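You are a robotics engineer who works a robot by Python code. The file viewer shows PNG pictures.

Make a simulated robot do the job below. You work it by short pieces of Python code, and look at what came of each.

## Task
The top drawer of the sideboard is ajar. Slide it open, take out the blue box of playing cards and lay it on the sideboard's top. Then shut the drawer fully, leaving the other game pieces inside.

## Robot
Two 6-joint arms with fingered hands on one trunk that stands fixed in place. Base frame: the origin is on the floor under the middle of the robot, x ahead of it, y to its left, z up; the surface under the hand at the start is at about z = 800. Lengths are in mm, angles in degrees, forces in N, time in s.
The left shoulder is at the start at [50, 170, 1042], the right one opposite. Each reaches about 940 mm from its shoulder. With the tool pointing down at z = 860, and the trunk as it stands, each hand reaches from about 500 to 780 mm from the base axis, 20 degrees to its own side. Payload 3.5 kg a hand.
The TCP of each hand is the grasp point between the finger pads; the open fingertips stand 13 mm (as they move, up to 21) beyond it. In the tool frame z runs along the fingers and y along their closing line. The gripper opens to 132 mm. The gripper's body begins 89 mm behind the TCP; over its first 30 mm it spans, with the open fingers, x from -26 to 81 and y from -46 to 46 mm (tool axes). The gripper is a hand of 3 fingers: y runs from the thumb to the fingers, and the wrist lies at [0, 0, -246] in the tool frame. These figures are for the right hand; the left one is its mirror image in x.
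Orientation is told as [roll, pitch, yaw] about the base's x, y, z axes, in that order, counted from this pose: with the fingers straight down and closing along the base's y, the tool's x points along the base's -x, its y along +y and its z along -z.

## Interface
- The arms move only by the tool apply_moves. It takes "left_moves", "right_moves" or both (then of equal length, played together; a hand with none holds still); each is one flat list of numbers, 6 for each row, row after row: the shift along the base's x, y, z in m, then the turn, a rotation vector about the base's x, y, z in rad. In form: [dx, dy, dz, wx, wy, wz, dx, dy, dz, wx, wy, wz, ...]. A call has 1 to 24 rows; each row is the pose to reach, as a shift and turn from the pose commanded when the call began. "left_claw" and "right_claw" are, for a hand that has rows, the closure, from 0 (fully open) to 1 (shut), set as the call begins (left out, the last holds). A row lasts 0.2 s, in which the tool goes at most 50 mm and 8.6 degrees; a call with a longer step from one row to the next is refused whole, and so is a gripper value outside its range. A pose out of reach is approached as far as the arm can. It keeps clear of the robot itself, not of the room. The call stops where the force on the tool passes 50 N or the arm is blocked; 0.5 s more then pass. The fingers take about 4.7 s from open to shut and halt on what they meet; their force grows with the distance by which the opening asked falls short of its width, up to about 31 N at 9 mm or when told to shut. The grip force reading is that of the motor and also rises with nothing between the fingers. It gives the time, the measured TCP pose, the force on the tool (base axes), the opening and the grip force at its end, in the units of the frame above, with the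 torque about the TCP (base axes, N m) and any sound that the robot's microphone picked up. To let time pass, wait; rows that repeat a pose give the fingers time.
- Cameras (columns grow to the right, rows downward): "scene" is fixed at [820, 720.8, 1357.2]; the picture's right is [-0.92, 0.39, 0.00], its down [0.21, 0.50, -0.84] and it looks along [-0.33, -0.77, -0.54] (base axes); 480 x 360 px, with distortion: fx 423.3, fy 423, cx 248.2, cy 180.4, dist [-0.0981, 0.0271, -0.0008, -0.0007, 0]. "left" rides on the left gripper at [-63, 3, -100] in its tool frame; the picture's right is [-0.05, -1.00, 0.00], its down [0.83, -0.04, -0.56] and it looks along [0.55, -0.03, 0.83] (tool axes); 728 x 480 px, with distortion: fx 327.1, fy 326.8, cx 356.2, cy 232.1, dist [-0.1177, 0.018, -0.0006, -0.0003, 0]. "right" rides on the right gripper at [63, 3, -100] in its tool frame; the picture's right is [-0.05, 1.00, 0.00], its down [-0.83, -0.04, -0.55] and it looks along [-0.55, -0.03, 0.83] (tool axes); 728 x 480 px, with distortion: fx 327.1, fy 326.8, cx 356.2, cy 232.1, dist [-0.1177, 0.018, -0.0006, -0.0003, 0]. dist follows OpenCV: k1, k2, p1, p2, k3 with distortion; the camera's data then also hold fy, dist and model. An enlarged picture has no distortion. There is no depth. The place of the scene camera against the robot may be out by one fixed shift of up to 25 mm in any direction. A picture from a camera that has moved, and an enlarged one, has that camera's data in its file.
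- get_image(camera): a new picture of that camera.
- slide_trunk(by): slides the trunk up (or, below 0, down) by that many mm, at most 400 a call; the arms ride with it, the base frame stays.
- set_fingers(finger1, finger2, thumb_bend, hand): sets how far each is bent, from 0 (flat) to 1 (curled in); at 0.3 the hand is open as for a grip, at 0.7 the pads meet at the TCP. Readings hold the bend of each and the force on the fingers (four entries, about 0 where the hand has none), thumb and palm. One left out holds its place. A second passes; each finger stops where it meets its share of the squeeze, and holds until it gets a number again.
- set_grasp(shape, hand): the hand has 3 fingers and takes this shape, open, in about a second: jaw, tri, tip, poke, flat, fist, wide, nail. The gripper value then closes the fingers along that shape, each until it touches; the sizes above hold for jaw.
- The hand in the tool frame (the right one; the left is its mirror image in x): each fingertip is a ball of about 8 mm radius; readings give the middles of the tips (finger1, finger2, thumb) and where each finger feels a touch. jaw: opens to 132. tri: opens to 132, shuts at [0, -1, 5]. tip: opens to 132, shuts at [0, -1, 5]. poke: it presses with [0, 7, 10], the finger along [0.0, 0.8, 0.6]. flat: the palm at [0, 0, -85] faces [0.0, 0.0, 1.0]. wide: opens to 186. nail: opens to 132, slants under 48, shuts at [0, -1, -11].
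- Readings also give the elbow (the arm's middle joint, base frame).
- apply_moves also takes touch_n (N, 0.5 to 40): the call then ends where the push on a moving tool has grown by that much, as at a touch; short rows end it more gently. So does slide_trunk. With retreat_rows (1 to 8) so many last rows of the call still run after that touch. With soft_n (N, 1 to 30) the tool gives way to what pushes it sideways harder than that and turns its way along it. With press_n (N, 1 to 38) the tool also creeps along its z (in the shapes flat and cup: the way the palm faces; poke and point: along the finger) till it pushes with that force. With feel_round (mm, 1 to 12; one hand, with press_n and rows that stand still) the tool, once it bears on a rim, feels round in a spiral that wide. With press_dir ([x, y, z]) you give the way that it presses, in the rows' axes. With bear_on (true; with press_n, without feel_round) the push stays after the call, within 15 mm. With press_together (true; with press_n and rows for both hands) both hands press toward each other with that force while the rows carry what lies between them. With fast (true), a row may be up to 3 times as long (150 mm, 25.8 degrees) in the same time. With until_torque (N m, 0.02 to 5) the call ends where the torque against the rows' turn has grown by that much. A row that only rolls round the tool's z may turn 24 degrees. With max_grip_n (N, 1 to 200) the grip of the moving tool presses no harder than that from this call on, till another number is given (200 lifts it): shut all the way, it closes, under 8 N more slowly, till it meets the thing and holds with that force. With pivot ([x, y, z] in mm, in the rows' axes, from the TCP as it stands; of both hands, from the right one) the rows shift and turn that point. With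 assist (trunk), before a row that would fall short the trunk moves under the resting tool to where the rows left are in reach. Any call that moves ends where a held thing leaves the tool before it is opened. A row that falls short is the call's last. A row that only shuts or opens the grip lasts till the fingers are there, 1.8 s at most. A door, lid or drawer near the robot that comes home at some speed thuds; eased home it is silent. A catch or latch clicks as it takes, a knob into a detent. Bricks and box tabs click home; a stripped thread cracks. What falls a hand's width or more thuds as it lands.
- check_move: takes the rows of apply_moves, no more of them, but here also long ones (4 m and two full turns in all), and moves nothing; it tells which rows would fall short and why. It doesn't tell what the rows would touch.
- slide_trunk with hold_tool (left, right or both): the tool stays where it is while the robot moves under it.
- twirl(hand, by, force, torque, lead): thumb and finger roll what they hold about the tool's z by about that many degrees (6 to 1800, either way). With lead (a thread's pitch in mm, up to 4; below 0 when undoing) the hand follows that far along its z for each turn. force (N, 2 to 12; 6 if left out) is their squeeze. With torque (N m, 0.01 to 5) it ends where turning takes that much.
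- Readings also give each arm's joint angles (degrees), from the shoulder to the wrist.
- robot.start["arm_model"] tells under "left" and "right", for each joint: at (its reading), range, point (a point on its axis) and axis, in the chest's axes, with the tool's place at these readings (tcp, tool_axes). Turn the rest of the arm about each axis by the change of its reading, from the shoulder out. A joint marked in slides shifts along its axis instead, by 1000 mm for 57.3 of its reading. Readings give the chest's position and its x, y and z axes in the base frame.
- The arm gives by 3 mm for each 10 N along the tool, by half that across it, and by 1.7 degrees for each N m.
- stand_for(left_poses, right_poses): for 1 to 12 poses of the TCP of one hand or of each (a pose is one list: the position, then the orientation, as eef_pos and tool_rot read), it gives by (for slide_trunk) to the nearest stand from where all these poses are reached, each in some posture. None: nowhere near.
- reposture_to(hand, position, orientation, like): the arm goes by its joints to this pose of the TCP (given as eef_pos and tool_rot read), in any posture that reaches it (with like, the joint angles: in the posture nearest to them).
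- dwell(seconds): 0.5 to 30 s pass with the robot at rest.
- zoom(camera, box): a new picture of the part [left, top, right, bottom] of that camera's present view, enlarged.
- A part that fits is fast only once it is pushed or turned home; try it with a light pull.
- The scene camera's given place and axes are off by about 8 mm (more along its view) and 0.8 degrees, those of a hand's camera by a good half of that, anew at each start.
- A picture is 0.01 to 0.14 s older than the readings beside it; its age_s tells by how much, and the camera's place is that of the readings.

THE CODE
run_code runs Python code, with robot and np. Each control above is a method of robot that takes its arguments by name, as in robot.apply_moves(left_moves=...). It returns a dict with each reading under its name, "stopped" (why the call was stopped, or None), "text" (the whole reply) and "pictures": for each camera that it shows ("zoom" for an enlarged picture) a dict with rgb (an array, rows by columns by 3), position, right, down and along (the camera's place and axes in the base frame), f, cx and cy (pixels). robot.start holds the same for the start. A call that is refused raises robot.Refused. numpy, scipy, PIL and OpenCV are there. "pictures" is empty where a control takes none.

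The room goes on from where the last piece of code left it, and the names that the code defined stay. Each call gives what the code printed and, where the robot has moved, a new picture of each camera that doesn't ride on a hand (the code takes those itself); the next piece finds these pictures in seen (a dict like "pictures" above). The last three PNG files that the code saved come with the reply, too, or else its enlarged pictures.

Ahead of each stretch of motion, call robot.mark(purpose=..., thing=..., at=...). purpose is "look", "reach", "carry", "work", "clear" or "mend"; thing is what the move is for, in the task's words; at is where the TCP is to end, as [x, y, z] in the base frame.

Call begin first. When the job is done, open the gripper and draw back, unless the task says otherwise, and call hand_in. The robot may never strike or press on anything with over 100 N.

Request:
begin()

```text
The code runs in /workdir/runs/start0.
time_s: 0.0
left_eef_pos: [619.5, 305.7, 979.5]
left_tool_rot: [0.0, 0.1, 0.0]
left_contact_force: [-0.3, -0.1, -0.1]
left_torque: [0.0, 0.0, 0.03]
left_grip_width: 131.8
left_grasp_force: 0.0
left_shape: jaw
left_bend: [0.3, 0.3, 0.3]
left_finger forces: [0.0, 0.0, 0.1, 0.0, 0.0, 0.0]
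left_fingertips: [[-12.3, 73.6, 5.4], [12.2, 73.7, 5.4], [0.4, -74.2, 4.8]]
left_joint angles: [13.3, 107.6, 0.0, 11.0, 0.0, -107.6, 76.7]
left_elbow: [525.8, 284.2, 1195.8]
right_eef_pos: [622.3, -212.2, 1064.2]
right_tool_rot: [0.0, 0.0, 0.0]
right_contact_force: [-0.3, 0.3, 0.8]
right_torque: [-0.03, -0.01, 0.02]
right_grip_width: 131.8
right_grasp_force: 0.0
right_shape: jaw
right_bend: [0.3, 0.3, 0.3]
right_finger forces: [0.0, 0.0, 0.1, 0.1, 0.0, 0.1]
right_fingertips: [[12.3, 74.7, 5.1], [-11.4, 73.8, 4.7], [-1.0, -74.9, 3.4]]
right_joint angles: [4.2, 115.1, 0.0, 12.2, 0.0, -115.1, -94.2]
right_elbow: [531.1, -204.5, 1270.2]
trunk travel left (down, up): [-527.0, 183.0]
chest position: [0.3, 0.5, 1040.4]
chest axes: [[1.0, 0.0004, -0.0003], [-0.0004, 1.0, -0.0001], [0.0003, 0.0001, 1.0]]
at 0 s; pictures: scene
```

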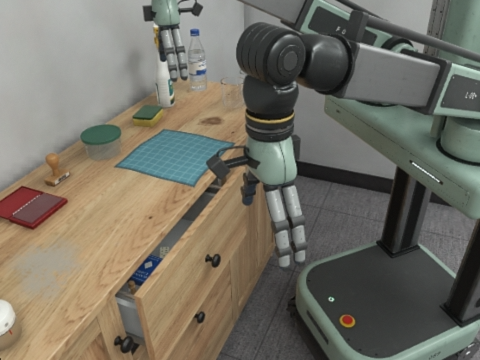

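```python
from PIL import Image
import cv2, json
print(robot.start.keys())
print(robot.start['arm_model'])
def save(p,name,s=1):
    im=Image.fromarray(np.asarray(p['rgb']).astype(np.uint8))
    if s!=1: im=im.resize((int(im.width*s),int(im.height*s)),Image.LANCZOS)
    im.save(name)
P0={}
for c in ['scene','left','right']:
    r=robot.get_image(camera=c)
    p=r['pictures'][c]; P0[c]=p
    print(c,{k:v for k,v in p.items() if k!='rgb'})
    save(p,c+'0.png',2 if c=='scene' else 1.5)
```

```text
dict_keys(['stopped', 'text', 'time_s', 'left_eef_pos', 'left_tool_rot', 'left_contact_force', 'left_torque', 'left_grip_width', 'left_grasp_force', 'left_shape', 'left_bend', 'left_finger forces', 'left_fingertips', 'left_joint angles', 'left_elbow', 'right_eef_pos', 'right_tool_rot', 'right_contact_force', 'right_torque', 'right_grip_width', 'right_grasp_force', 'right_shape', 'right_bend', 'right_finger forces', 'right_fingertips', 'right_joint angles', 'right_elbow', 'trunk travel left (down, up)', 'chest position', 'chest axes', 'pictures', 'arm_model'])
{'left': {'at': [13.33, 107.61, 0.01, 11.03, 0.0, -107.61, 76.7], 'range': [[-107.0, 107.0], [38.0, 138.0], [0.0, 0.0], [0.0, 16.0], [-164.0, 164.0], [-115.0, 115.0], [-172.0, 172.0]], 'point': [[49.7, 169.9, -129.3], [49.7, 169.9, 0.7], [327.9, 235.8, 91.6], [525.1, 282.5, 155.9], [525.1, 282.5, 155.9], [617.8, 304.5, 186.2], [617.8, 304.5, 121.2]], 'axis': [[-0.0003, -0.0001, 1.0], [0.2305, -0.9731, 0.0], [0.0, 0.0, 0.0], [0.9274, 0.2197, 0.3028], [-0.9274, -0.2197, -0.3028], [0.2305, -0.9731, -0.0001], [-0.0003, -0.0002, 1.0]], 'slides': [False, False, False, True, False, False, False], 'tcp': [617.9, 304.5, -60.1], 'tool_axes': [[-1.0, -0.0004, -0.0003], [-0.0004, 1.0, 0.0002], [0.0003, 0.0002, -1.0]]}, 'right': {'at':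 [4.2, 115.13, 0.0, 12.24, 0.0, -115.13, -94.23], 'range': [[-107.0, 107.0], [38.0, 138.0], [0.0, 0.0], [0.0, 16.0], [-164.0, 164.0], [-115.0, 115.0], [-172.0, 172.0]], 'point': [[49.7, -170.1, -129.3], [49.7, -170.1, 0.7], [320.5, -190.0, 128.2], [531.5, -205.6, 227.5], [531.5, -205.6, 227.5], [621.8, -212.2, 270.0], [621.8, -212.2, 205.0]], 'axis': [[0.0003, 0.0001, -1.0], [-0.0733, -0.9973, -0.0001], [0.0, 0.0, 0.0], [0.9028, -0.0664, 0.4249], [0.9028, -0.0664, 0.4249], [-0.0733, -0.9973, -0.0001], [0.0003, 0.0001, -1.0]], 'slides': [False, False, False, True, False, False, False], 'tcp': [621.9, -212.2, 23.6], 'tool_axes': [[-1.0, -0.0004, -0.0003], [-0.0004, 1.0, 0.0001], [0.0003, 0.0001, -1.0]]}}
scene {'position': array([ 820. ,  720.8, 1357.2]), 'right': array([-0.9208,  0.39  ,  0.    ]), 'down': array([ 0.2113,  0.499 , -0.8405]), 'along': array([-0.3278, -0.7739, -0.5419]), 'f': 423.3, 'cx': 248.2, 'cy': 180.4, 'fy': 423.0, 'dist': array([-0.0981,  0.0271, -0.0008, -0.0007,  0.    ]), 'model': 'radial', 'age_s': 0.039}
left {'position': array([ 680.6,  309.9, 1079.8]), 'right': array([ 5.250e-02, -9.986e-01, -7.000e-04]), 'down': array([-0.8304, -0.0439,  0.5555]), 'along': array([-0.5547, -0.0285, -0.8316]), 'f': 327.1, 'cx': 356.2, 'cy': 232.1, 'fy': 326.8, 'dist': array([-0.1177,  0.018 , -0.0006, -0.0003,  0.    ]), 'model': 'radial', 'age_s': 0.022}
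right {'position': array([ 559.7, -207.6, 1163.2]), 'right': array([5.060e-02, 9.987e-01, 5.000e-04]), 'down': array([ 0.8304, -0.0423,  0.5554]), 'along': array([ 0.5548, -0.0277, -0.8315]), 'f': 327.1, 'cx': 356.2, 'cy': 232.1, 'fy': 326.8, 'dist': array([-0.1177,  0.018 , -0.0006, -0.0003,  0.    ]), 'model': 'radial', 'age_s': 0.024}
at 0 s; pictures: scene0.png, left0.png, right0.png
```

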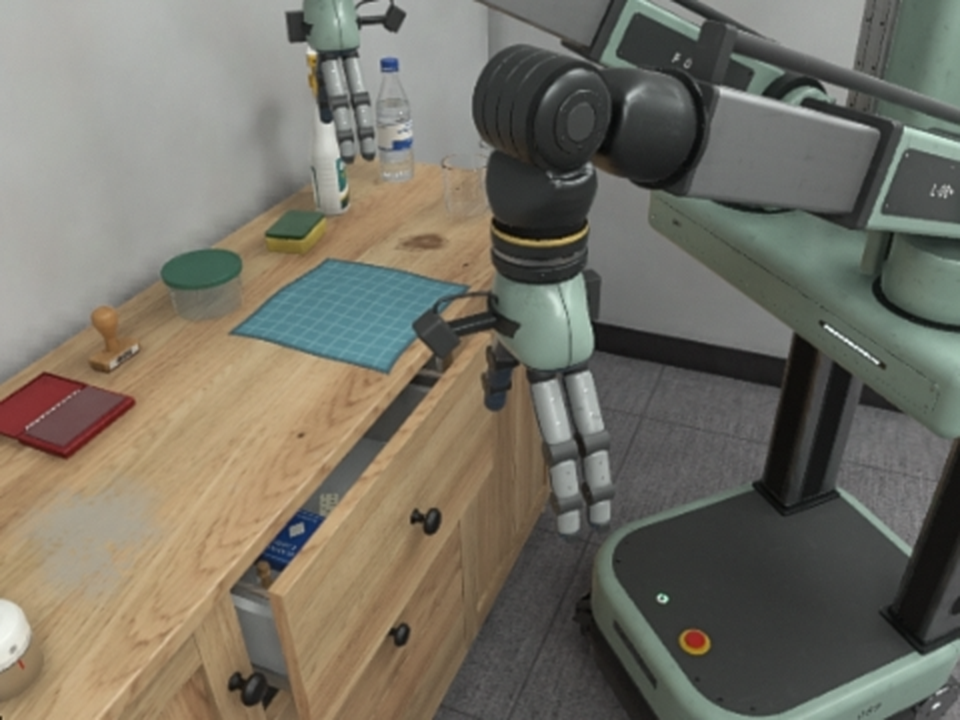

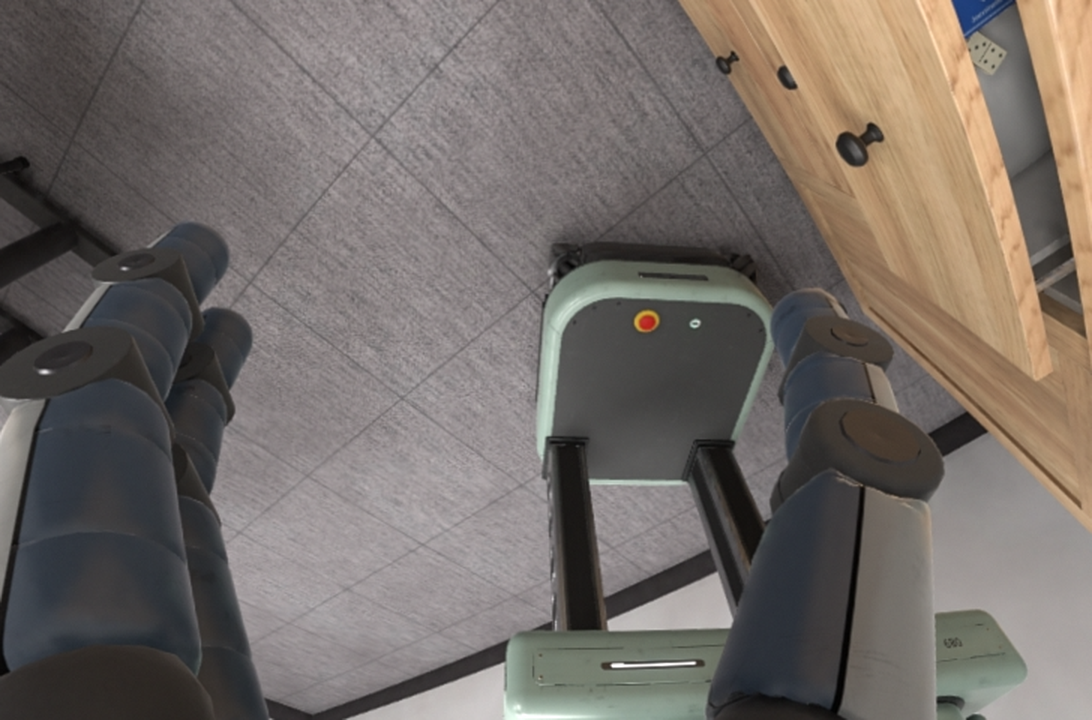

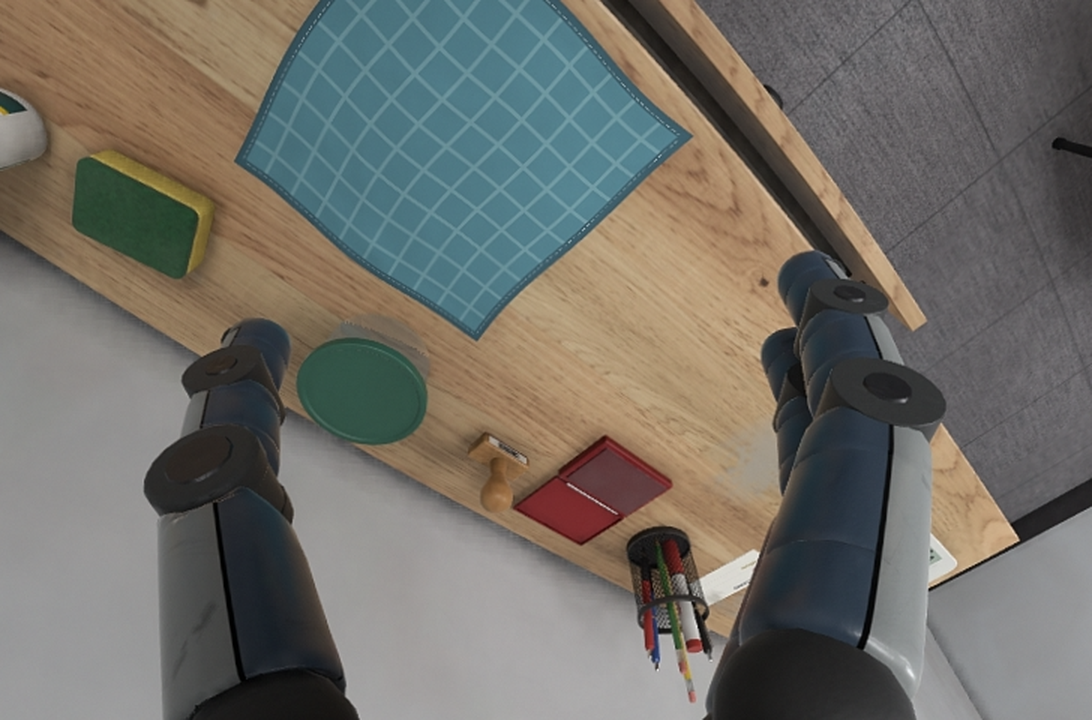

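```python
Z={}
def zoom(cam,box,name):
    r=robot.zoom(camera=cam,box=box); p=r['pictures']['zoom']; Z[name]=p
    print(name,p['rgb'].shape,{k:v for k,v in p.items() if k!='rgb'})
    save(p,name+'.png'); return p
zoom('scene',[100,210,260,330],'zs1')
zoom('left',[500,0,728,150],'zl1')
zoom('scene',[150,140,310,260],'zs2')
```

```text
zs1 (358, 480, 3) {'position': array([ 820. ,  720.8, 1357.2]), 'right': array([-0.9208,  0.39  ,  0.    ]), 'down': array([ 0.2113,  0.499 , -0.8405]), 'along': array([-0.3278, -0.7739, -0.5419]), 'f': 1225.4, 'cx': 442.2, 'cy': -86.0, 'age_s': 0.039}
zl1 (479, 728, 3) {'position': array([ 680.6,  309.9, 1079.8]), 'right': array([ 5.250e-02, -9.986e-01, -7.000e-04]), 'down': array([-0.8304, -0.0439,  0.5555]), 'along': array([-0.5547, -0.0285, -0.8316]), 'f': 770.3, 'cx': -349.6, 'cy': 674.7, 'age_s': 0.022}
zs2 (358, 480, 3) {'position': array([ 820. ,  720.8, 1357.2]), 'right': array([-0.9208,  0.39  ,  0.    ]), 'down': array([ 0.2113,  0.499 , -0.8405]), 'along': array([-0.3278, -0.7739, -0.5419]), 'f': 1253.5, 'cx': 294.4, 'cy': 120.1, 'age_s': 0.039}
at 0 s; pictures: zs1.png, zl1.png, zs2.png
```

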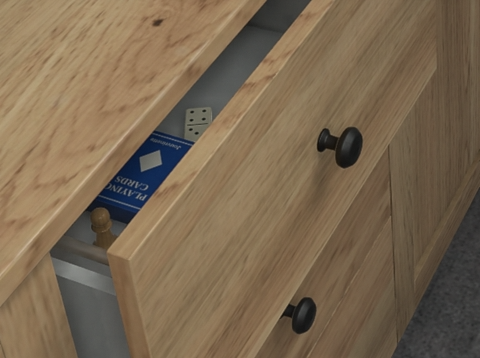

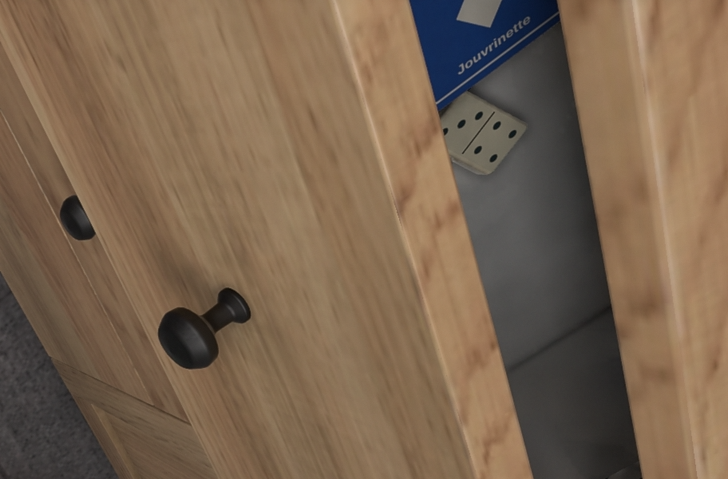

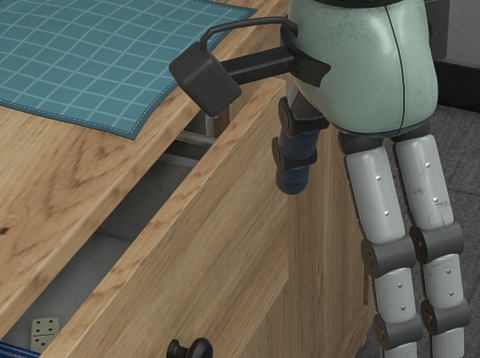

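```python
def ray(p,u,v):
    if 'dist' in p and p.get('dist') is not None:
        K=np.array([[p['f'],0,p['cx']],[0,p.get('fy',p['f']),p['cy']],[0,0,1]])
        n=cv2.undistortPointsIter(np.array([[[u,v]]],float),K,np.array(p['dist']),None,None,(cv2.TERM_CRITERIA_COUNT|cv2.TERM_CRITERIA_EPS,100,1e-9))[0,0]
    else:
        n=np.array([(u-p['cx'])/p['f'],(v-p['cy'])/p['f']])
    d=n[0]*np.array(p['right'])+n[1]*np.array(p['down'])+np.array(p['along'])
    return np.array(p['position'],float),d/np.linalg.norm(d)
def tri(*rays):
    A=np.zeros((3,3));b=np.zeros(3)
    for o,d in rays:
        M=np.eye(3)-np.outer(d,d);A+=M;b+=M@o
    x=np.linalg.solve(A,b)
    return x.round(1),[round(float(np.linalg.norm(np.cross(x-o,d))),1) for o,d in rays]
def onz(r,z):
    o,d=r; return (o+d*(z-o[2])/d[2]).round(1)
def proj(p,X):
    X=np.atleast_2d(np.array(X,float))-p['position']
    c=np.stack([X@p['right'],X@p['down'],X@p['along']],1)
    K=np.array([[p['f'],0,p['cx']],[0,p.get('fy',p['f']),p['cy']],[0,0,1]])
    d=np.array(p['dist']) if p.get('dist') is not None else np.zeros(5)
    return cv2.projectPoints(c,np.zeros(3),np.zeros(3),K,d)[0][:,0]
S,L,Rr=P0['scene'],P0['left'],P0['right']
print('knob head',tri(ray(Z['zs1'],349,147),ray(Z['zl1'],188,338)))
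print('knob base',tri(ray(Z['zs1'],324,140),ray(Z['zl1'],234,305)))
print('front top outer near corner', tri(ray(Z['zs1'],128,259),ray(Rr,926/1.5,323/1.5)))
print('front top inner near corner', tri(ray(Z['zs1'],107,252),ray(Rr,912/1.5,331/1.5)))
print('cloth corner', tri(ray(Z['zs2'],134,139),ray(Rr,692/1.5,135/1.5)))
print('cloth corner2', tri(ray(S,231/2,332/2),ray(Rr,476/1.5,341/1.5)))
print('cloth corner3', tri(ray(S,327/2,258/2),ray(Rr,235/1.5,161/1.5)))
print('knot', tri(ray(Z['zs1'],157,22),ray(Rr,764/1.5,282/1.5)))
print('domino corner', tri(ray(Z['zs1'],187,109),ray(Z['zl1'],527,125)),tri(ray(Z['zs1'],211,107),ray(Z['zl1'],489,175)))
print('box corner', tri(ray(Z['zs1'],144,170),ray(Z['zl1'],490,27)),tri(ray(Z['zs1'],160,164),ray(Z['zl1'],457,20)),tri(ray(Z['zs1'],160,149),ray(Z['zl1'],490,27)))
print('knob2',tri(ray(Z['zs1'],304,315),ray(Z['zl1'],79,217)))
for z in (780,800):
  print(z)
  print('top edge R',[onz(ray(Rr,u/1.5,v/1.5),z) for u,v in [(601,0),(700,115),(808,245),(1018,541)]])
  print('front outer edge R',[onz(ray(Rr,u/1.5,v/1.5),z) for u,v in [(694,0),(926,323)]])
  print('front outer edge L',[onz(ray(L,u/1.5,v/1.5),z) for u,v in [(920,0),(1035,380),(1052,373),(952,0)]])
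  print('front outer edge S',[onz(ray(Z['zs1'],u,v),z) for u,v in [(128,259),(335,0),(107,252),(311,0)]])
```

```text
knob head (array([625.6,  75.6, 720.4]), [3.6, 3.6])
knob base (array([640.2,  63.2, 722.3]), [3.0, 3.0])
front top outer near corner (array([801.4, 170.1, 776.3]), [6.0, 6.0])
front top inner near corner (array([811.5, 158.7, 775.2]), [5.4, 5.4])
cloth corner (array([619.3, -97.9, 802.9]), [6.5, 6.5])
cloth corner2 (array([ 778.3, -266.1,  808.7]), [7.1, 7.1])
cloth corner3 (array([ 615. , -424.3,  809.8]), [6.7, 6.7])
knot (array([738.9, -23.6, 801.4]), [5.3, 5.3])
domino corner (array([714.3, -76.3, 662.1]), [0.8, 0.8]) (array([695.3, -71.2, 662.2]), [0.4, 0.4])
box corner (array([756.3, -97.7, 589.3]), [0.1, 0.1]) (array([748.1, -28.4, 655. ]), [0.7, 0.7]) (array([745.4, -37.5, 662.5]), [0.5, 0.5])
knob2 (array([661.6,  35.8, 505. ]), [3.6, 3.6])
780
top edge R [array([ 539.2, -161.9,  780. ]), array([615.5, -88.1, 780. ]), array([721.3,  19.1, 780. ]), array([1219.4,  521. ,  780. ])]
front outer edge R [array([540.2, -99.1, 780. ]), array([805.5, 166.2, 780. ])]
front outer edge L [array([721.2, 100.1, 780. ]), array([ 469.8, -146. ,  780. ]), array([ 478. , -159.8,  780. ]), array([724.2,  80.7, 780. ])]
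front outer edge S [array([796.1, 177.1, 780. ]), array([596.7, -21.7, 780. ]), array([806.8, 166.6, 780. ]), array([614.1, -29.1, 780. ])]
800
top edge R [array([ 540.3, -164.3,  800. ]), array([612.6, -94.4, 800. ]), array([712.8,   7.3, 800. ]), array([1185. ,  482.9,  800. ])]
front outer edge R [array([ 541.3, -104.8,  800. ]), array([792.7, 146.7, 800. ])]
front outer edge L [array([718.5, 114.1, 800. ]), array([ 483.8, -115.6,  800. ]), array([ 491.5, -128.5,  800. ]), array([721.3,  96. , 800. ])]
front outer edge S [array([796.9, 195.9, 800. ]), array([604.5,   4. , 800. ]), array([807.3, 185.8, 800. ]), array([621.2,  -3.1, 800. ])]
at 0 s; pictures: none, as the robot has not moved
```

```python
zoom('right',[440,10,640,240],'zr1')
zoom('left',[560,150,728,300],'zl2')
zoom('scene',[230,170,330,280],'zs3')
from scipy.spatial.transform import Rotation as Rot
R0=np.diag([-1.,1,-1])
def Rtool(rpy): return Rot.from_euler('xyz',rpy,degrees=True).as_matrix()@R0
def rpy_of(R): return Rot.from_matrix(R@R0.T).as_euler('xyz',degrees=True)
st=robot.start
for h in ['left','right']:
    T=np.array(st[h+'_eef_pos'])+np.array(st[h+'_fingertips'])@Rtool(st[h+'_tool_rot']).T
    print(h,T,proj(Z['zs3'],T),proj(S,T)*2,proj(P0[h],T)*1.5)
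```

```text
zr1 (479, 728, 3) {'position': array([ 559.7, -207.6, 1163.2]), 'right': array([5.060e-02, 9.987e-01, 5.000e-04]), 'down': array([ 0.8304, -0.0423,  0.5554]), 'along': array([ 0.5548, -0.0277, -0.8315]), 'f': 583.0, 'cx': -7.6, 'cy': 463.0, 'age_s': 0.024}
zl2 (479, 728, 3) {'position': array([ 680.6,  309.9, 1079.8]), 'right': array([ 5.250e-02, -9.986e-01, -7.000e-04]), 'down': array([-0.8304, -0.0439,  0.5555]), 'along': array([-0.5547, -0.0285, -0.8316]), 'f': 876.5, 'cx': -516.4, 'cy': 261.0, 'age_s': 0.022}
zs3 (358, 480, 3) {'position': array([ 820. ,  720.8, 1357.2]), 'right': array([-0.9208,  0.39  ,  0.    ]), 'down': array([ 0.2113,  0.499 , -0.8405]), 'along': array([-0.3278, -0.7739, -0.5419]), 'f': 1366.2, 'cx': 136.1, 'cy': 33.5, 'age_s': 0.039}
left [[631.79055649 379.3        974.07854069]
 [607.29059381 379.4        974.12130123]
 [619.09162303 231.5        974.70070544]] [[238.81744897 319.84228339]
 [294.32643609 302.62357994]
 [123.87895314 106.6053974 ]] [[559.68865604 537.1511033 ]
 [593.87621354 526.49472585]
 [488.82791679 406.05112044]] [[237.38525959 260.26140214]
 [261.06104979 344.77152192]
 [819.811089   333.36749568]]
right [[ 610.  -137.5 1059.1]
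 [ 633.7 -138.4 1059.5]
 [ 623.3 -287.1 1060.8]] [[ -79.78945841 -305.69433415]
 [-115.7037074  -301.97939486]
 [-152.00668066 -367.99684665]] [[363.59412082 152.31212888]
 [341.6115023  154.73120748]
 [319.86193875 114.97562468]] [[834.92523539 269.23737929]
 [808.35317887 351.53949229]
 [242.18732587 345.36966731]]
at 0 s; pictures: zr1.png, zl2.png, zs3.png
```

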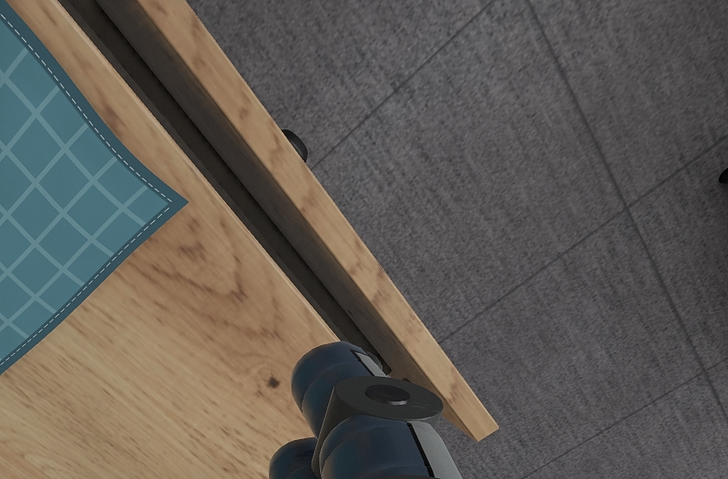

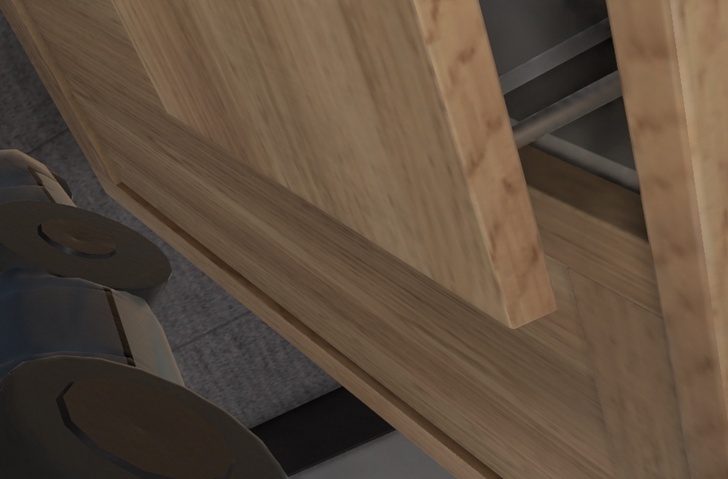

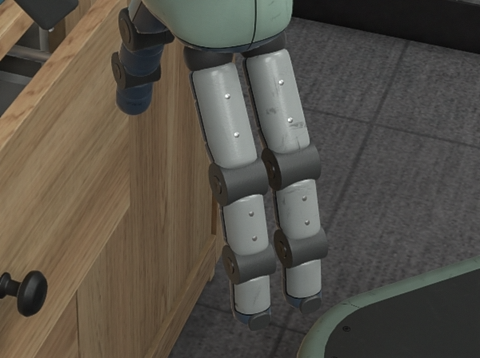

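```python
def sphere_outline(p,c,r,n=40):
    d=c-p['position'];D=np.linalg.norm(d);d/=D
    a=np.cross(d,[0.3,0.5,0.8]);a/=np.linalg.norm(a);b=np.cross(d,a)
    t=np.linspace(0,2*np.pi,n)
    rr=r*np.sqrt(1-(r/D)**2); cc=c-d*r*r/D
    return proj(p,cc+rr*(np.outer(np.cos(t),a)+np.outer(np.sin(t),b)))
def crop(p,box,s,polys=(),grid=10):
    im=np.asarray(p['rgb']).astype(np.uint8)[box[1]:box[3],box[0]:box[2]]
    im=cv2.resize(im,None,fx=s,fy=s,interpolation=cv2.INTER_CUBIC)
    im=(255*(im/255.)**0.7).astype(np.uint8).copy()
    for q in polys:
        q=((np.array(q)-box[:2]+0.5)*s).astype(np.int32); cv2.polylines(im,[q],False,(255,0,0),1)
    if grid:
        for x in range((box[0]//grid+1)*grid,box[2],grid):
            X=int((x-box[0]+.5)*s); cv2.line(im,(X,0),(X,6),(255,255,0),1)
            if x%(2*grid)==0: cv2.putText(im,str(x),(X-12,18),0,0.35,(255,255,0))
        for y in range((box[1]//grid+1)*grid,box[3],grid):
            Y=int((y-box[1]+.5)*s); cv2.line(im,(0,Y),(6,Y),(255,255,0),1)
            if y%(2*grid)==0: cv2.putText(im,str(y),(8,Y+4),0,0.35,(255,255,0))
    return im
TIPS={h:np.array(st[h+'_eef_pos'])+np.array([[s*12,74,5],[-s*12,74,5],[0,-74.7,4]])@Rtool(st[h+'_tool_rot']).T for h,s in [('left',-1),('right',1)]}
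for h in ['left','right']:
    p=P0[h]; ol=[sphere_outline(p,c,8) for c in TIPS[h]]
    im=np.hstack([crop(p,[90,130,210,270],5,ol),crop(p,[490,130,610,270],5,ol)])
    Image.fromarray(im).save(h+'_t.png')
ol=[sphere_outline(S,c,8) for h in TIPS for c in TIPS[h]]
Image.fromarray(np.hstack([crop(S,[230,180,320,280],6,ol),crop(S,[130,10,220,110],6,ol)])).save('s_t.png')
```

```text
at 0 s; pictures: left_t.png, right_t.png, s_t.png
```

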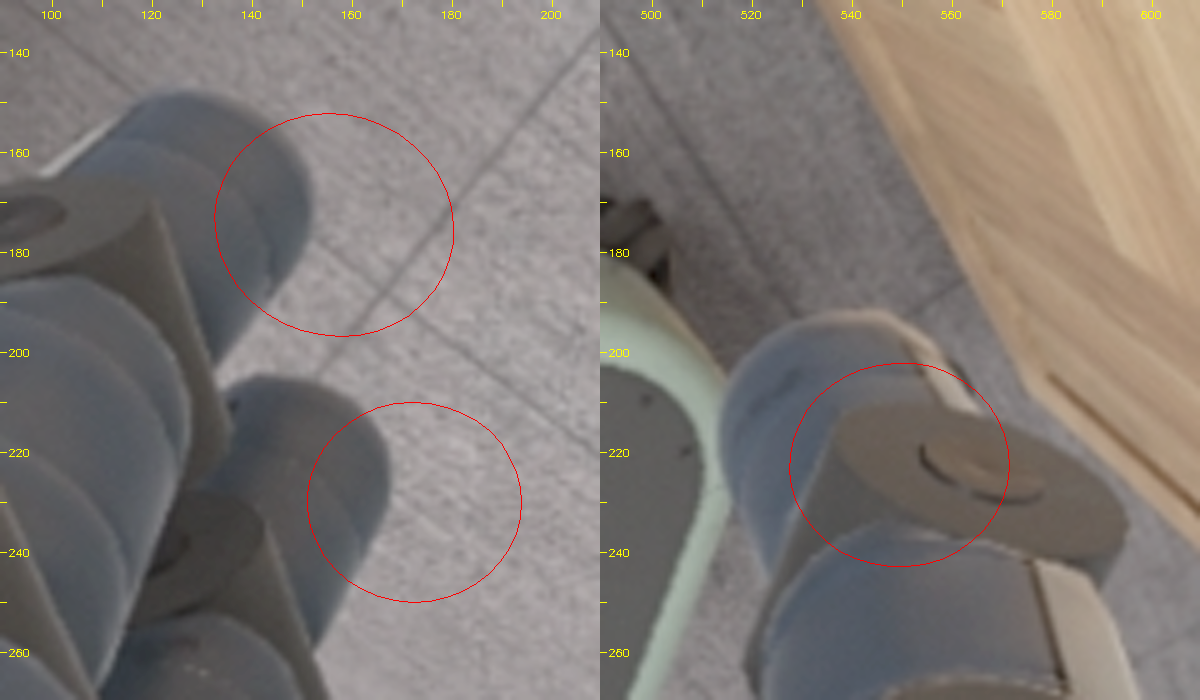

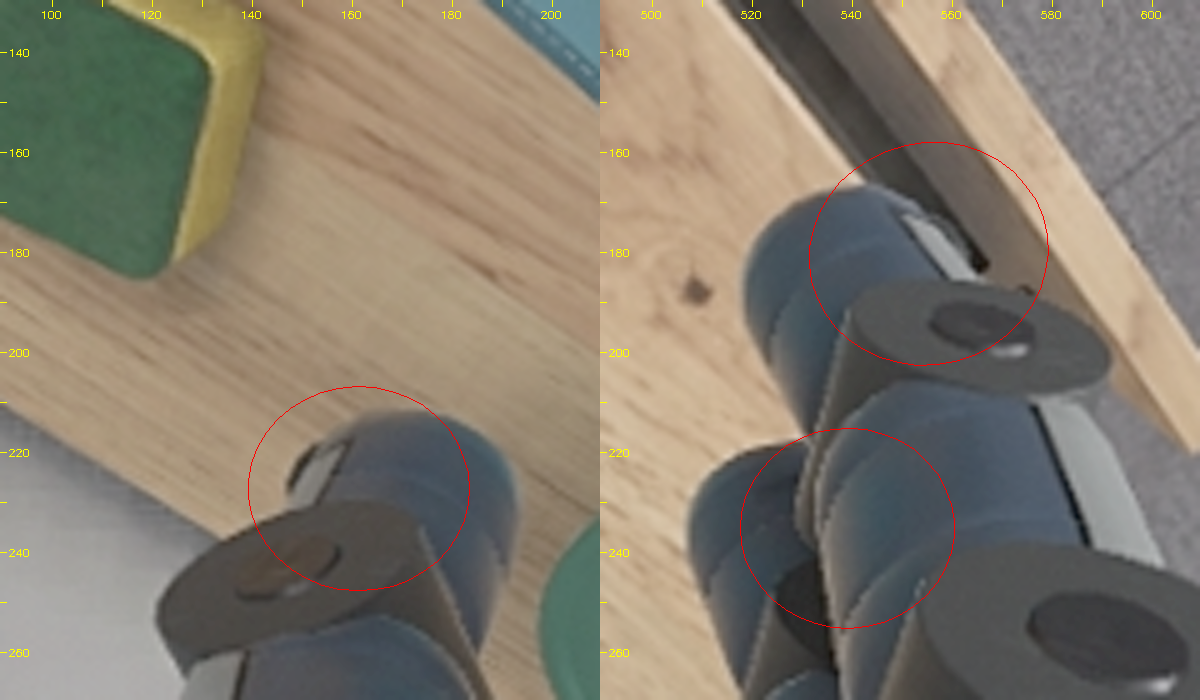

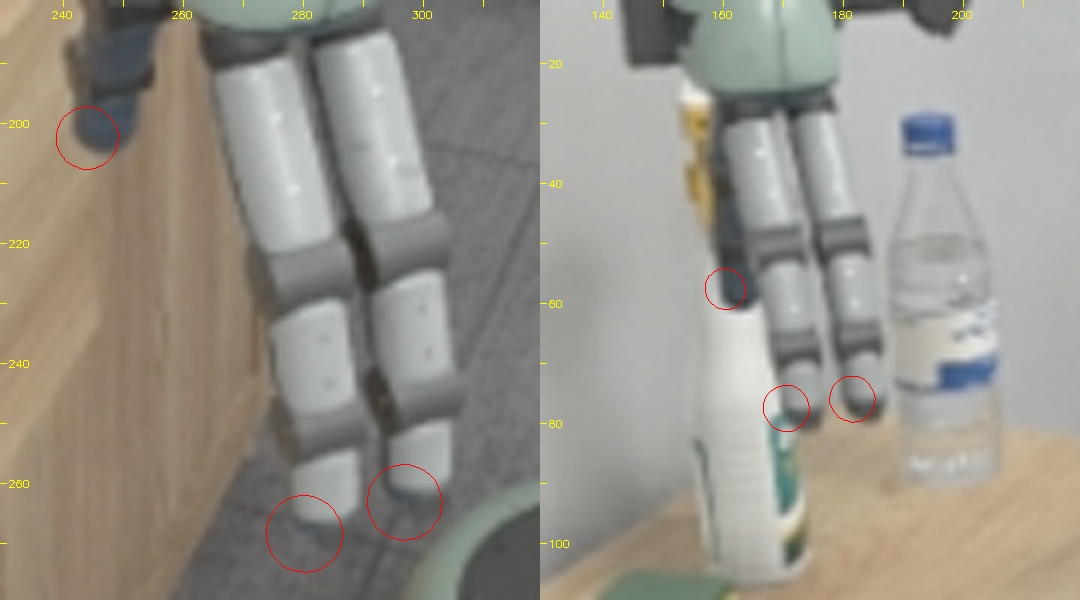

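```python
from scipy.optimize import least_squares
def corr(p,c):
    A=np.stack([p['right'],p['down'],p['along']],1).astype(float)
    U,_,Vt=np.linalg.svd(A);A=U@Vt
    A2=A@Rot.from_rotvec(np.radians(c[3:6])).as_matrix()
    q={k:v for k,v in p.items()}
    q['position']=np.array(p['position'])+A@c[:3]; q['right'],q['down'],q['along']=A2.T
    return q
def pj(p,X):
    X=np.array(X,float)-p['position']; x=X@p['right']/(X@p['along']); y=X@p['down']/(X@p['along'])
    if p.get('dist') is not None:
        k1,k2,p1,p2,k3=p['dist']; r2=x*x+y*y; f=1+k1*r2+k2*r2*r2
        x,y=x*f+2*p1*x*y+p2*(r2+2*x*x), y*f+p1*(r2+2*y*y)+2*p2*x*y
    return np.array([p['f']*x+p['cx'],p.get('fy',p['f'])*y+p['cy']])
# sideboard frame: u along the front, n outwards
def W(g,u,n,z):
    t=np.radians(g['th']); return np.array([u*np.cos(t)-n*np.sin(t),u*np.sin(t)+n*np.cos(t),z])
G0=dict(th=44.7,uc=458,hw=228,nf=-443,tf=18,zf=776,zk=700,lk=27,ne=-498,zt=800,
        c1x=619,c1y=-98,c2x=778,c2y=-266,c3x=615,c3y=-424,kx=739,ky=-24,
        d1x=714,d1y=-76,d2x=695,d2y=-71,dz=640,nk2=-480,zk2=500,b1x=748,b1y=-28,b2x=745,b2y=-37,bz=650,zb=620)
h15=lambda u,v:((u+.5)/1.5-.5,(v+.5)/1.5-.5)
h2=lambda u,v:((u+.5)/2-.5,(v+.5)/2-.5)
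OBS=[]; LINES=[]
def ob(cam,p,uv,f,s=1.): OBS.append((cam,p,np.array(uv,float),f,s))
for cam,p,h,uvs,s in [('left',L,'left',[(128.5,170.5),(147,225),(535,212.5)],2.5),('right',Rr,'right',[(540,188),(527,237),(173,231.5)],2.5),('scene',S,'left',[(284,264.5),(300,259),(247.3,199.5)],1),('scene',S,'right',[(183.7,75.8),(173,77),(162.8,57.3)],1)]:
    for T,uv in zip(TIPS[h],uvs): ob(cam,p,uv,(lambda g,T=T:T),s)
kh=lambda g:W(g,g['uc'],g['nf']+g['lk'],g['zk']); kb=lambda g:W(g,g['uc'],g['nf']+1,g['zk'])
ob('scene',Z['zs1'],(349,147),kh,1.5);ob('left',Z['zl1'],(188,338),kh,1.5)
ob('scene',Z['zs1'],(324,140),kb,2);ob('left',Z['zl1'],(234,305),kb,2)
f1=lambda g:W(g,g['uc']+g['hw'],g['nf'],g['zf']); f2=lambda g:W(g,g['uc']+g['hw'],g['nf']-g['tf'],g['zf'])
f3=lambda g:W(g,g['uc']-g['hw'],g['nf'],g['zf']); f4=lambda g:W(g,g['uc']-g['hw'],g['nf']-g['tf'],g['zf'])
f5=lambda g:W(g,g['uc']-g['hw'],g['nf'],g['zb'])
ob('scene',Z['zs1'],(128,259),f1,2);ob('right',Z['zr1'],(499,428),f1,1.5)
ob('scene',Z['zs1'],(107,252),f2,2);ob('right',Z['zr1'],(477,441),f2,1.5)
ob('left',Z['zl2'],(512,329),f3,2);ob('left',Z['zl2'],(557,308),f4,2)
ob('left',Z['zl2'],(167,112),f5,3);ob('scene',Z['zs3'],(130,201),f5,3)
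for nm,a,b in [('c1',(Z['zs2'],(134,139),2),(Z['zr1'],(188,202),1.5)),('c2',(S,h2(231,332),1),(Rr,h15(476,341),1)),('c3',(S,h2(327,258),1),(Rr,h15(235,161),1)),('k',(Z['zs1'],(157,22),2),(Z['zr1'],(273,382),1.5))]:
    f=lambda g,nm=nm:np.array([g[nm+'x'],g[nm+'y'],g['zt']+(0 if nm=='k' else 1.5)])
    ob('scene',a[0],a[1],f,a[2]);ob('right',b[0],b[1],f,b[2])
for nm,zz,a,b in [('d1','dz',(187,109),(527,125)),('d2','dz',(211,107),(489,175)),('b1','bz',(160,164),(457,20)),('b2','bz',(160,149),(490,27))]:
    f=lambda g,nm=nm,zz=zz:np.array([g[nm+'x'],g[nm+'y'],g[zz]])
    ob('scene',Z['zs1'],a,f,2);ob('left',Z['zl1'],b,f,2)
k2=lambda g:W(g,g['uc'],g['nk2'],g['zk2'])
ob('scene',Z['zs1'],(304,315),k2,1.5);ob('left',Z['zl1'],(80,217),k2,3)
# lines along u: (cam,p,uv,point on it)
for uv in [(62,0),(180,150),(330,330)]: pass
for uv in [(188,0),(310,168)]: LINES.append(('right',Z['zr1'],uv,lambda g:W(g,0,g['nf'],g['zf']),1.2))
for uv in [(331,0),(474,478)]: LINES.append(('left',Z['zl1'],uv,lambda g:W(g,0,g['nf'],g['zf']),1.5))
for uv in [(409,0),(531,478)]: LINES.append(('left',Z['zl1'],uv,lambda g:W(g,0,g['nf']-g['tf'],g['zf']),1))
for uv in [(632,0),(697,478)]: LINES.append(('left',Z['zl1'],uv,lambda g:W(g,0,g['ne'],g['zt']),1.5))
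for uv in [(59,0),(338,339)]: LINES.append(('right',Z['zr1'],uv,lambda g:W(g,0,g['ne'],g['zt']),1.2))
def solve(show=True):
    keys=list(G0)
    def unpack(x): return {c:x[6*i:6*i+6] for i,c in enumerate(['scene','left','right'])},dict(zip(keys,x[18:]))
    def res(x):
        C,g=unpack(x); r=[]
        r+=list(C['scene']/[12,12,14,.6,.6,.6])+list(C['left']/[4,4,5,.4,.4,.4])+list(C['right']/[4,4,5,.4,.4,.4])
        r.append((g['zt']-800)/6)
        for cam,p,uv,f,s in OBS: r+=list((pj(corr(p,C[cam]),f(g))-uv)/s)
        for cam,p,uv,f,s in LINES:
            o,d=ray(corr(p,C[cam]),*uv); m=np.cross(d,W(g,1,0,0)); m/=np.linalg.norm(m); r.append((f(g)-o)@m/s)
        return np.array(r)
    sol=least_squares(res,np.r_[np.zeros(18),[G0[k] for k in keys]],loss='soft_l1')
    C,g=unpack(sol.x); sd=np.sqrt(np.diag(np.linalg.pinv(sol.jac.T@sol.jac)))
    if show:
        print({c:C[c].round(2) for c in C}); print({k:(round(float(g[k]),1),round(float(s),1)) for k,s in zip(keys,sd[18:])}); print(sol.fun.round(1))
    return C,g
C,g=solve()
print(kh(g),kb(g))
```

```text
{'scene': array([-1.57,  1.4 , -7.91, -0.19, -0.28,  0.46]), 'left': array([ 6.75,  2.17,  4.12, -0.12,  0.51,  0.54]), 'right': array([ 0.4 , -1.37, -8.69,  0.07,  0.  ,  0.33])}
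{'th': (44.9, 0.3), 'uc': (450.5, 3.5), 'hw': (245.0, 2.2), 'nf': (-442.7, 2.6), 'tf': (16.9, 0.6), 'zf': (776.7, 2.4), 'zk': (660.3, 3.4), 'lk': (24.0, 0.8), 'ne': (-491.3, 2.4), 'zt': (799.9, 1.9), 'c1x': (622.1, 1.4), 'c1y': (-94.6, 1.5), 'c2x': (786.7, 2.8), 'c2y': (-270.8, 2.3), 'c3x': (616.0, 2.1), 'c3y': (-435.3, 3.2), 'kx': (743.3, 1.6), 'ky': (-19.6, 1.7), 'd1x': (714.4, 2.6), 'd1y': (-166.5, 9.9), 'd2x': (692.1, 2.7), 'd2y': (-160.7, 9.8), 'dz': (581.7, 9.7), 'nk2': (-478.3, 3.5), 'zk2': (426.2, 6.0), 'b1x': (752.5, 2.4), 'b1y': (-92.8, 7.1), 'b2x': (750.4, 2.4), 'b2y': (-111.0, 7.3), 'bz': (592.7, 7.9), 'zb': (545.9, 4.8)}
[-0.1  0.1 -0.6 -0.3 -0.5  0.8  1.7  0.5  0.8 -0.3  1.3  1.4  0.1 -0.3
 -1.7  0.2  0.   0.8 -0.   0.1 -0.9  0.2  0.2  0.1  0.6  0.2 -0.5 -0.1
  0.2 -0.1  0.3 -0.3 -0.1  0.1  0.1  0.   0.4  0.4 -0.4  0.2  0.  -0.
  0.1 -0.1 -0.  -0.1 -0.  -0.2 -0.2 -0.  -0.2  0.6  0.1 -0.1 -0.1 -0.4
 -0.4  0.   0.4 -0.1 -0.   0.   0.2  0.5  0.2  0.4  0.8 -0.2 -0.3  0.1
 -0.1 -1.6  0.4 -0.1 -0.7 -0.  -0.2  0.  -0.   0.1 -0.1  0.   0.1 -0.2
  0.1  0.   0.1  0.2 -0.2 -0.  -0.1  0.7 -0.1  0.1 -0.2 -0.3  0.4  0.1
  0.2 -0.   0.   0.   0.1  0.1  0.  -0.1  0.3 -0.6  0.  -0.   0.   0.1
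 -0.1]
[614.66451236  21.25692588 660.27127171] [630.88445222   4.96964603 660.27127171]
at 0 s; pictures: none, as the robot has not moved
```

```python
AM=robot.start['arm_model']
CH=np.array([0.3,0.5,1040.4])
def fk(h,q,ch=None):
    m=AM[h]; R=np.eye(3); t=np.zeros(3); pts=[]
    for i in range(7):
        a=np.array(m['axis'][i]);p=np.array(m['point'][i]);d=np.radians(q[i]-m['at'][i])
        pts.append(R@p+t)
        if m['slides'][i]: t=t+R@(a*d*1000)
        elif np.linalg.norm(a)>0:
            Ri=Rot.from_rotvec(a/np.linalg.norm(a)*d).as_matrix(); t=t+R@(p-Ri@p); R=R@Ri
    c=CH if ch is None else ch
    return R@np.array(m['tcp'])+t+c, R@np.array(m['tool_axes']).T, np.array(pts)+c
def ik(h,pos,R,q0,ch=None):
    def r(q):
        p,Rq,_=fk(h,q,ch); return np.r_[p-pos,200*Rot.from_matrix(Rq@R.T).as_rotvec(),1e-3*(q-q0)]
    q0=np.array(q0,float); return least_squares(r,q0).x
U=W(g,1,0,0);N=W(g,0,1,0);UP=np.array([0,0,1.])
def Rknob(tilt):
    t=np.radians(tilt); z=-N*np.cos(t)-UP*np.sin(t); y=U; return np.stack([np.cross(y,z),y,z],1)
K=kh(g)
def bez(P,t):
    P=[np.array(p,float) for p in P]
    while len(P)>1: P=[a*(1-t)+b*t for a,b in zip(P,P[1:])]
    return P[0]
def slerp(Ra,Rb,t): return Rot.from_rotvec(Rot.from_matrix(Rb@Ra.T).as_rotvec()*t).as_matrix()@Ra
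def ease(n,a=0.25):
    t=(np.arange(n)+.5)/n; v=np.minimum(1,np.minimum(t,1-t)/a) if a>0 else np.ones(n); return np.cumsum(v)/v.sum()
CMD={h:(np.array(st[h+'_eef_pos'],float),Rtool(st[h+'_tool_rot'])) for h in ['left','right']}
def rows(h,poses):
    p0,R0_=CMD[h]; out=[]
    for p,R in poses: out+=list((np.array(p)-p0)/1000)+list(Rot.from_matrix(R@R0_.T).as_rotvec())
    return [float(x) for x in out]
for tilt in (0,12):
    Rk=Rknob(tilt); pre=K-Rk[:,2]*75
    p0,Ra=CMD['left']
    path=[(bez([p0,pre-Rk[:,2]*110+UP*90,pre],t),slerp(Ra,Rk,t)) for t in ease(16)]
    full=path+[(K+N*s,Rk) for s in (0,50,100,150,200,250,300)]
    q=st['left_joint angles']
    for p,R in full:
        q=ik('left',p,R,q); print(p.round(0),q.round(0))
    print(robot.check_move(left_moves=rows('left',full))['text'])
```

```text
[617. 303. 975.] [  13.  107.   -0.   11.    1. -107.   76.]
[609. 293. 961.] [  13.  106.   -0.    9.    2. -103.   76.]
[596. 278. 938.] [ 13. 105.  -0.   7.   5. -98.  74.]
[580. 257. 907.] [ 14. 102.  -0.   4.  10. -90.  71.]
[565. 234. 874.] [ 14.  98.  -0.   2.  15. -80.  67.]
[553. 212. 842.] [ 14.  92.  -0.  -1.  22. -70.  60.]
[544. 191. 813.] [ 15.  85.  -0.  -2.  31. -60.  50.]
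[537. 171. 785.] [ 16.  76.  -0.  -3.  43. -51.  35.]
[534. 152. 759.] [ 16.  68.  -0.  -4.  59. -45.  16.]
[534. 135. 736.] [ 16.  60.  -0.  -3.  77. -45.  -5.]
[536. 118. 714.] [ 16.  53.   0.  -1.  92. -48. -23.]
[542. 102. 694.] [ 15.  48.   0.   1. 103. -55. -36.]
[549.  90. 678.] [ 15.  45.   0.   3. 109. -61. -44.]
[556.  81. 668.] [ 14.  43.   0.   4. 112. -66. -49.]
[560.  76. 662.] [ 13.  43.   0.   5. 114. -68. -51.]
[562.  74. 660.] [ 13.  42.   0.   5. 115. -69. -52.]
[615.  21. 660.] [  4.  46.   0.   7. 121. -62. -52.]
[579.  57. 660.] [ 10.  43.   0.   6. 117. -67. -52.]
[544.  92. 660.] [ 17.  41.   0.   5. 112. -72. -52.]
[509. 128. 660.] [ 25.  39.   0.   4. 106. -77. -52.]
[474. 163. 660.] [ 34.  38.   0.   4.  99. -83. -52.]
[438. 198. 660.] [ 43.  38.   0.   4.  91. -89. -52.]
[403. 234. 660.] [ 53.  38.   0.   4.  84. -95. -52.]
left hand would fall short: row 6, 7, 8, 9, 10, 11, 12, 13, 14, 15, 16, 17, 18, 19, 20, 21, 22, 23 (row 6: joint 3 at its end (1 is at the shoulder); short by 21.0 mm and 4.0 degrees; no clear posture reaches the last pose from here; with assist the robot looks for a place from which the rows are in reach)
left fingertips at the last pose, as now bent (base frame): [[458.0, 281.0, 673.0], [458.0, 281.0, 649.0], [351.0, 177.0, 661.0]]
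[617. 302. 976.] [  13.  107.   -0.   11.    0. -107.   76.]
[609. 293. 964.] [  13.  107.   -0.    9.    2. -104.   76.]
[596. 277. 944.] [  13.  106.   -0.    8.    5. -100.   74.]
[581. 256. 918.] [ 13. 103.  -0.   5.   8. -93.  72.]
[566. 233. 889.] [ 13. 100.  -0.   2.  13. -85.  68.]
[554. 210. 861.] [ 13.  95.  -0.   0.  18. -76.  63.]
[545. 189. 834.] [ 13.  90.  -0.  -2.  24. -67.  56.]
[539. 169. 808.] [ 13.  83.  -0.  -3.  33. -58.  46.]
[536. 151. 783.] [ 13.  76.  -0.  -3.  44. -50.  32.]
[535. 133. 760.] [ 13.  69.  -0.  -3.  58. -45.  15.]
[538. 116. 737.] [ 13.  62.  -0.  -3.  73. -45.  -3.]
[543. 101. 716.] [ 13.  56.  -0.  -1.  87. -47. -20.]
[550.  88. 698.] [ 13.  52.  -0.   0.  96. -51. -31.]
[557.  80. 685.] [ 12.  50.  -0.   2. 100. -55. -38.]
[561.  75. 678.] [ 12.  48.  -0.   3. 103. -57. -41.]
[563.  73. 676.] [ 12.  48.  -0.   3. 104. -58. -42.]
[615.  21. 660.] [  3.  50.  -0.   5. 109. -51. -42.]
[579.  57. 660.] [  9.  48.  -0.   4. 106. -56. -43.]
[544.  92. 660.] [ 16.  46.  -0.   3. 102. -61. -44.]
[509. 128. 660.] [ 24.  44.  -0.   2.  97. -67. -45.]
[474. 163. 660.] [ 33.  42.  -0.   2.  91. -73. -46.]
[438. 198. 660.] [ 42.  42.  -0.   1.  84. -79. -47.]
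[403. 234. 660.] [ 52.  42.  -0.   1.  77. -86. -48.]
left hand would fall short: row 6, 7, 8, 9, 10, 11, 12, 13, 14, 15, 16, 17, 18, 19, 20, 21, 22, 23 (row 6: joint 3 at its end (1 is at the shoulder); short by 5.0 mm and 1.0 degrees; no clear posture reaches the last pose from here; with assist the robot looks for a place from which the rows are in reach)
left fingertips at the last pose, as now bent (base frame): [[459.0, 280.0, 672.0], [456.0, 283.0, 649.0], [351.0, 177.0, 661.0]]
at 0 s; pictures: scene
```

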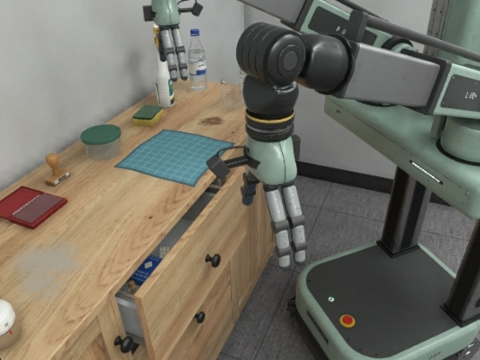

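```python
Rk=Rknob(8); pre=K-Rk[:,2]*70
qa=np.array(st['left_joint angles']); qb=ik('left',pre,Rk,[13,46,0,4,108,-62,-45]); print(qb.round(1))
pa=fk('left',qa)[0]; off=CMD['left'][0]-pa
path=[]
for t in ease(16):
    p,R,_=fk('left',qa+(qb-qa)*t); path.append((p+off*(1-t),R))
def show(h,path):
    pp,Rp=CMD[h]
    for p,R in path:
        print(p.round(0),'u,n',round(p@U),round(p@N),rpy_of(R).round(0),'step',round(np.linalg.norm(p-pp),1),round(np.degrees(Rot.from_matrix(R@Rp.T).magnitude()),1)); pp,Rp=p,R
show('left',path)
# variant: wrist on the joint arc, orientation turned the short way
path2=[]
for t in ease(16):
    _,_,pts=fk('left',qa+(qb-qa)*t); R=slerp(CMD['left'][1],Rk,t**1.25); path2.append((pts[5]+R[:,2]*246.3+off*(1-t),R))
print();show('left',path2)
q=qa
for p,R in path2:
    q=ik('left',p,R,q); print(q.round(0))
print(robot.check_move(left_moves=rows('left',path2+[(K+N*s,Rk) for s in (0,50,100,150,200,250,300)]))['text'])
```

```text
[ 12.   46.2   0.    3.8 108.1 -61.  -46.1]
[621. 301. 973.] u,n 652 -225 [-1. -0. -2.] step 8.4 2.0
[624. 287. 953.] u,n 644 -237 [-4. -1. -6.] step 24.7 5.8
[627. 263. 921.] u,n 629 -256 [ -9.  -3. -14.] step 39.7 9.3
[628. 228. 882.] u,n 606 -281 [-16.  -8. -22.] step 52.2 12.5
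[625. 189. 845.] u,n 576 -307 [-22. -16. -30.] step 54.3 13.3
[620. 152. 814.] u,n 547 -330 [-27. -26. -35.] step 48.0 12.4
[614. 120. 790.] u,n 520 -349 [-30. -36. -38.] step 41.1 11.4
[608.  92. 771.] u,n 496 -363 [-32. -46. -39.] step 33.9 10.5
[602.  71. 755.] u,n 477 -374 [-33. -55. -38.] step 26.8 9.6
[596.  58. 741.] u,n 463 -380 [-33. -64. -36.] step 20.4 8.9
[591.  51. 727.] u,n 455 -381 [-32. -71. -33.] step 16.4 8.3
[585.  51. 711.] u,n 451 -377 [-28. -77. -32.] step 16.9 7.9
[578.  57. 695.] u,n 450 -368 [-19. -80. -34.] step 18.5 6.8
[572.  64. 682.] u,n 450 -359 [ -9. -82. -39.] step 16.2 4.8
[567.  69. 673.] u,n 450 -352 [ -2. -82. -44.] step 11.0 2.9
[566.  70. 670.] u,n 451 -349 [ -0. -82. -45.] step 3.9 1.0

[621. 305. 973.] u,n 655 -222 [-0. -0. -0.] step 7.0 0.3
[628. 303. 952.] u,n 659 -228 [-1. -1. -1.] step 21.9 1.4
[640. 298. 918.] u,n 664 -241 [-2. -4. -2.] step 36.3 3.0
[657. 288. 873.] u,n 669 -259 [-3. -8. -4.] step 49.1 5.0
[673. 274. 825.] u,n 670 -281 [ -5. -14.  -6.] step 52.4 6.4
[685. 257. 783.] u,n 667 -301 [ -7. -20.  -8.] step 47.7 7.0
[693. 238. 746.] u,n 658 -321 [ -8. -27. -11.] step 42.5 7.5
[695. 216. 715.] u,n 645 -337 [-10. -34. -13.] step 37.6 7.9
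[691. 193. 691.] u,n 625 -351 [-11. -41. -15.] step 33.7 8.2
[680. 168. 674.] u,n 601 -361 [-12. -49. -18.] step 31.7 8.5
[663. 143. 663.] u,n 570 -366 [-13. -57. -21.] step 32.3 8.8
[638. 118. 660.] u,n 535 -367 [-13. -65. -25.] step 35.5 9.0
[610.  96. 662.] u,n 500 -362 [-11. -73. -30.] step 35.2 8.1
[587.  82. 665.] u,n 473 -356 [ -8. -78. -36.] step 28.0 5.9
[571.  73. 669.] u,n 456 -351 [ -3. -81. -42.] step 18.0 3.6
[566.  70. 670.] u,n 451 -349 [ -0. -82. -45.] step 6.2 1.2
[  13.  107.   -0.   11.    0. -107.   77.]
[  13.  105.   -0.   11.    1. -104.   76.]
[ 13. 102.  -0.  10.   3. -98.  75.]
[ 13.  97.  -0.  10.   5. -90.  73.]
[ 13.  92.  -0.   9.   9. -81.  70.]
[ 13.  87.  -0.   9.  14. -71.  65.]
[ 13.  82.  -0.   8.  21. -62.  58.]
[ 13.  77.  -0.   7.  29. -54.  49.]
[ 13.  72.  -0.   7.  41. -47.  36.]
[ 12.  67.  -0.   6.  56. -43.  19.]
[ 12.  62.  -0.   6.  72. -42.   0.]
[ 12.  56.   0.   5.  88. -46. -18.]
[ 12.  52.  -0.   5.  99. -51. -32.]
[ 12.  49.  -0.   4. 104. -56. -40.]
[ 12.  47.  -0.   4. 107. -60. -45.]
[ 12.  46.   0.   4. 108. -61. -46.]
left hand would fall short: row 14, 15, 16, 17, 18, 19, 20, 21, 22, 23 (row 14: the arm would meet the robot's body; short by 27.0 mm and 6.0 degrees; no clear posture reaches the last pose from here; with assist the robot looks for a place from which the rows are in reach)
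left fingertips at the last pose, as now bent (base frame): [[459.0, 280.0, 673.0], [456.0, 283.0, 649.0], [351.0, 177.0, 661.0]]
at 0 s; pictures: scene
```

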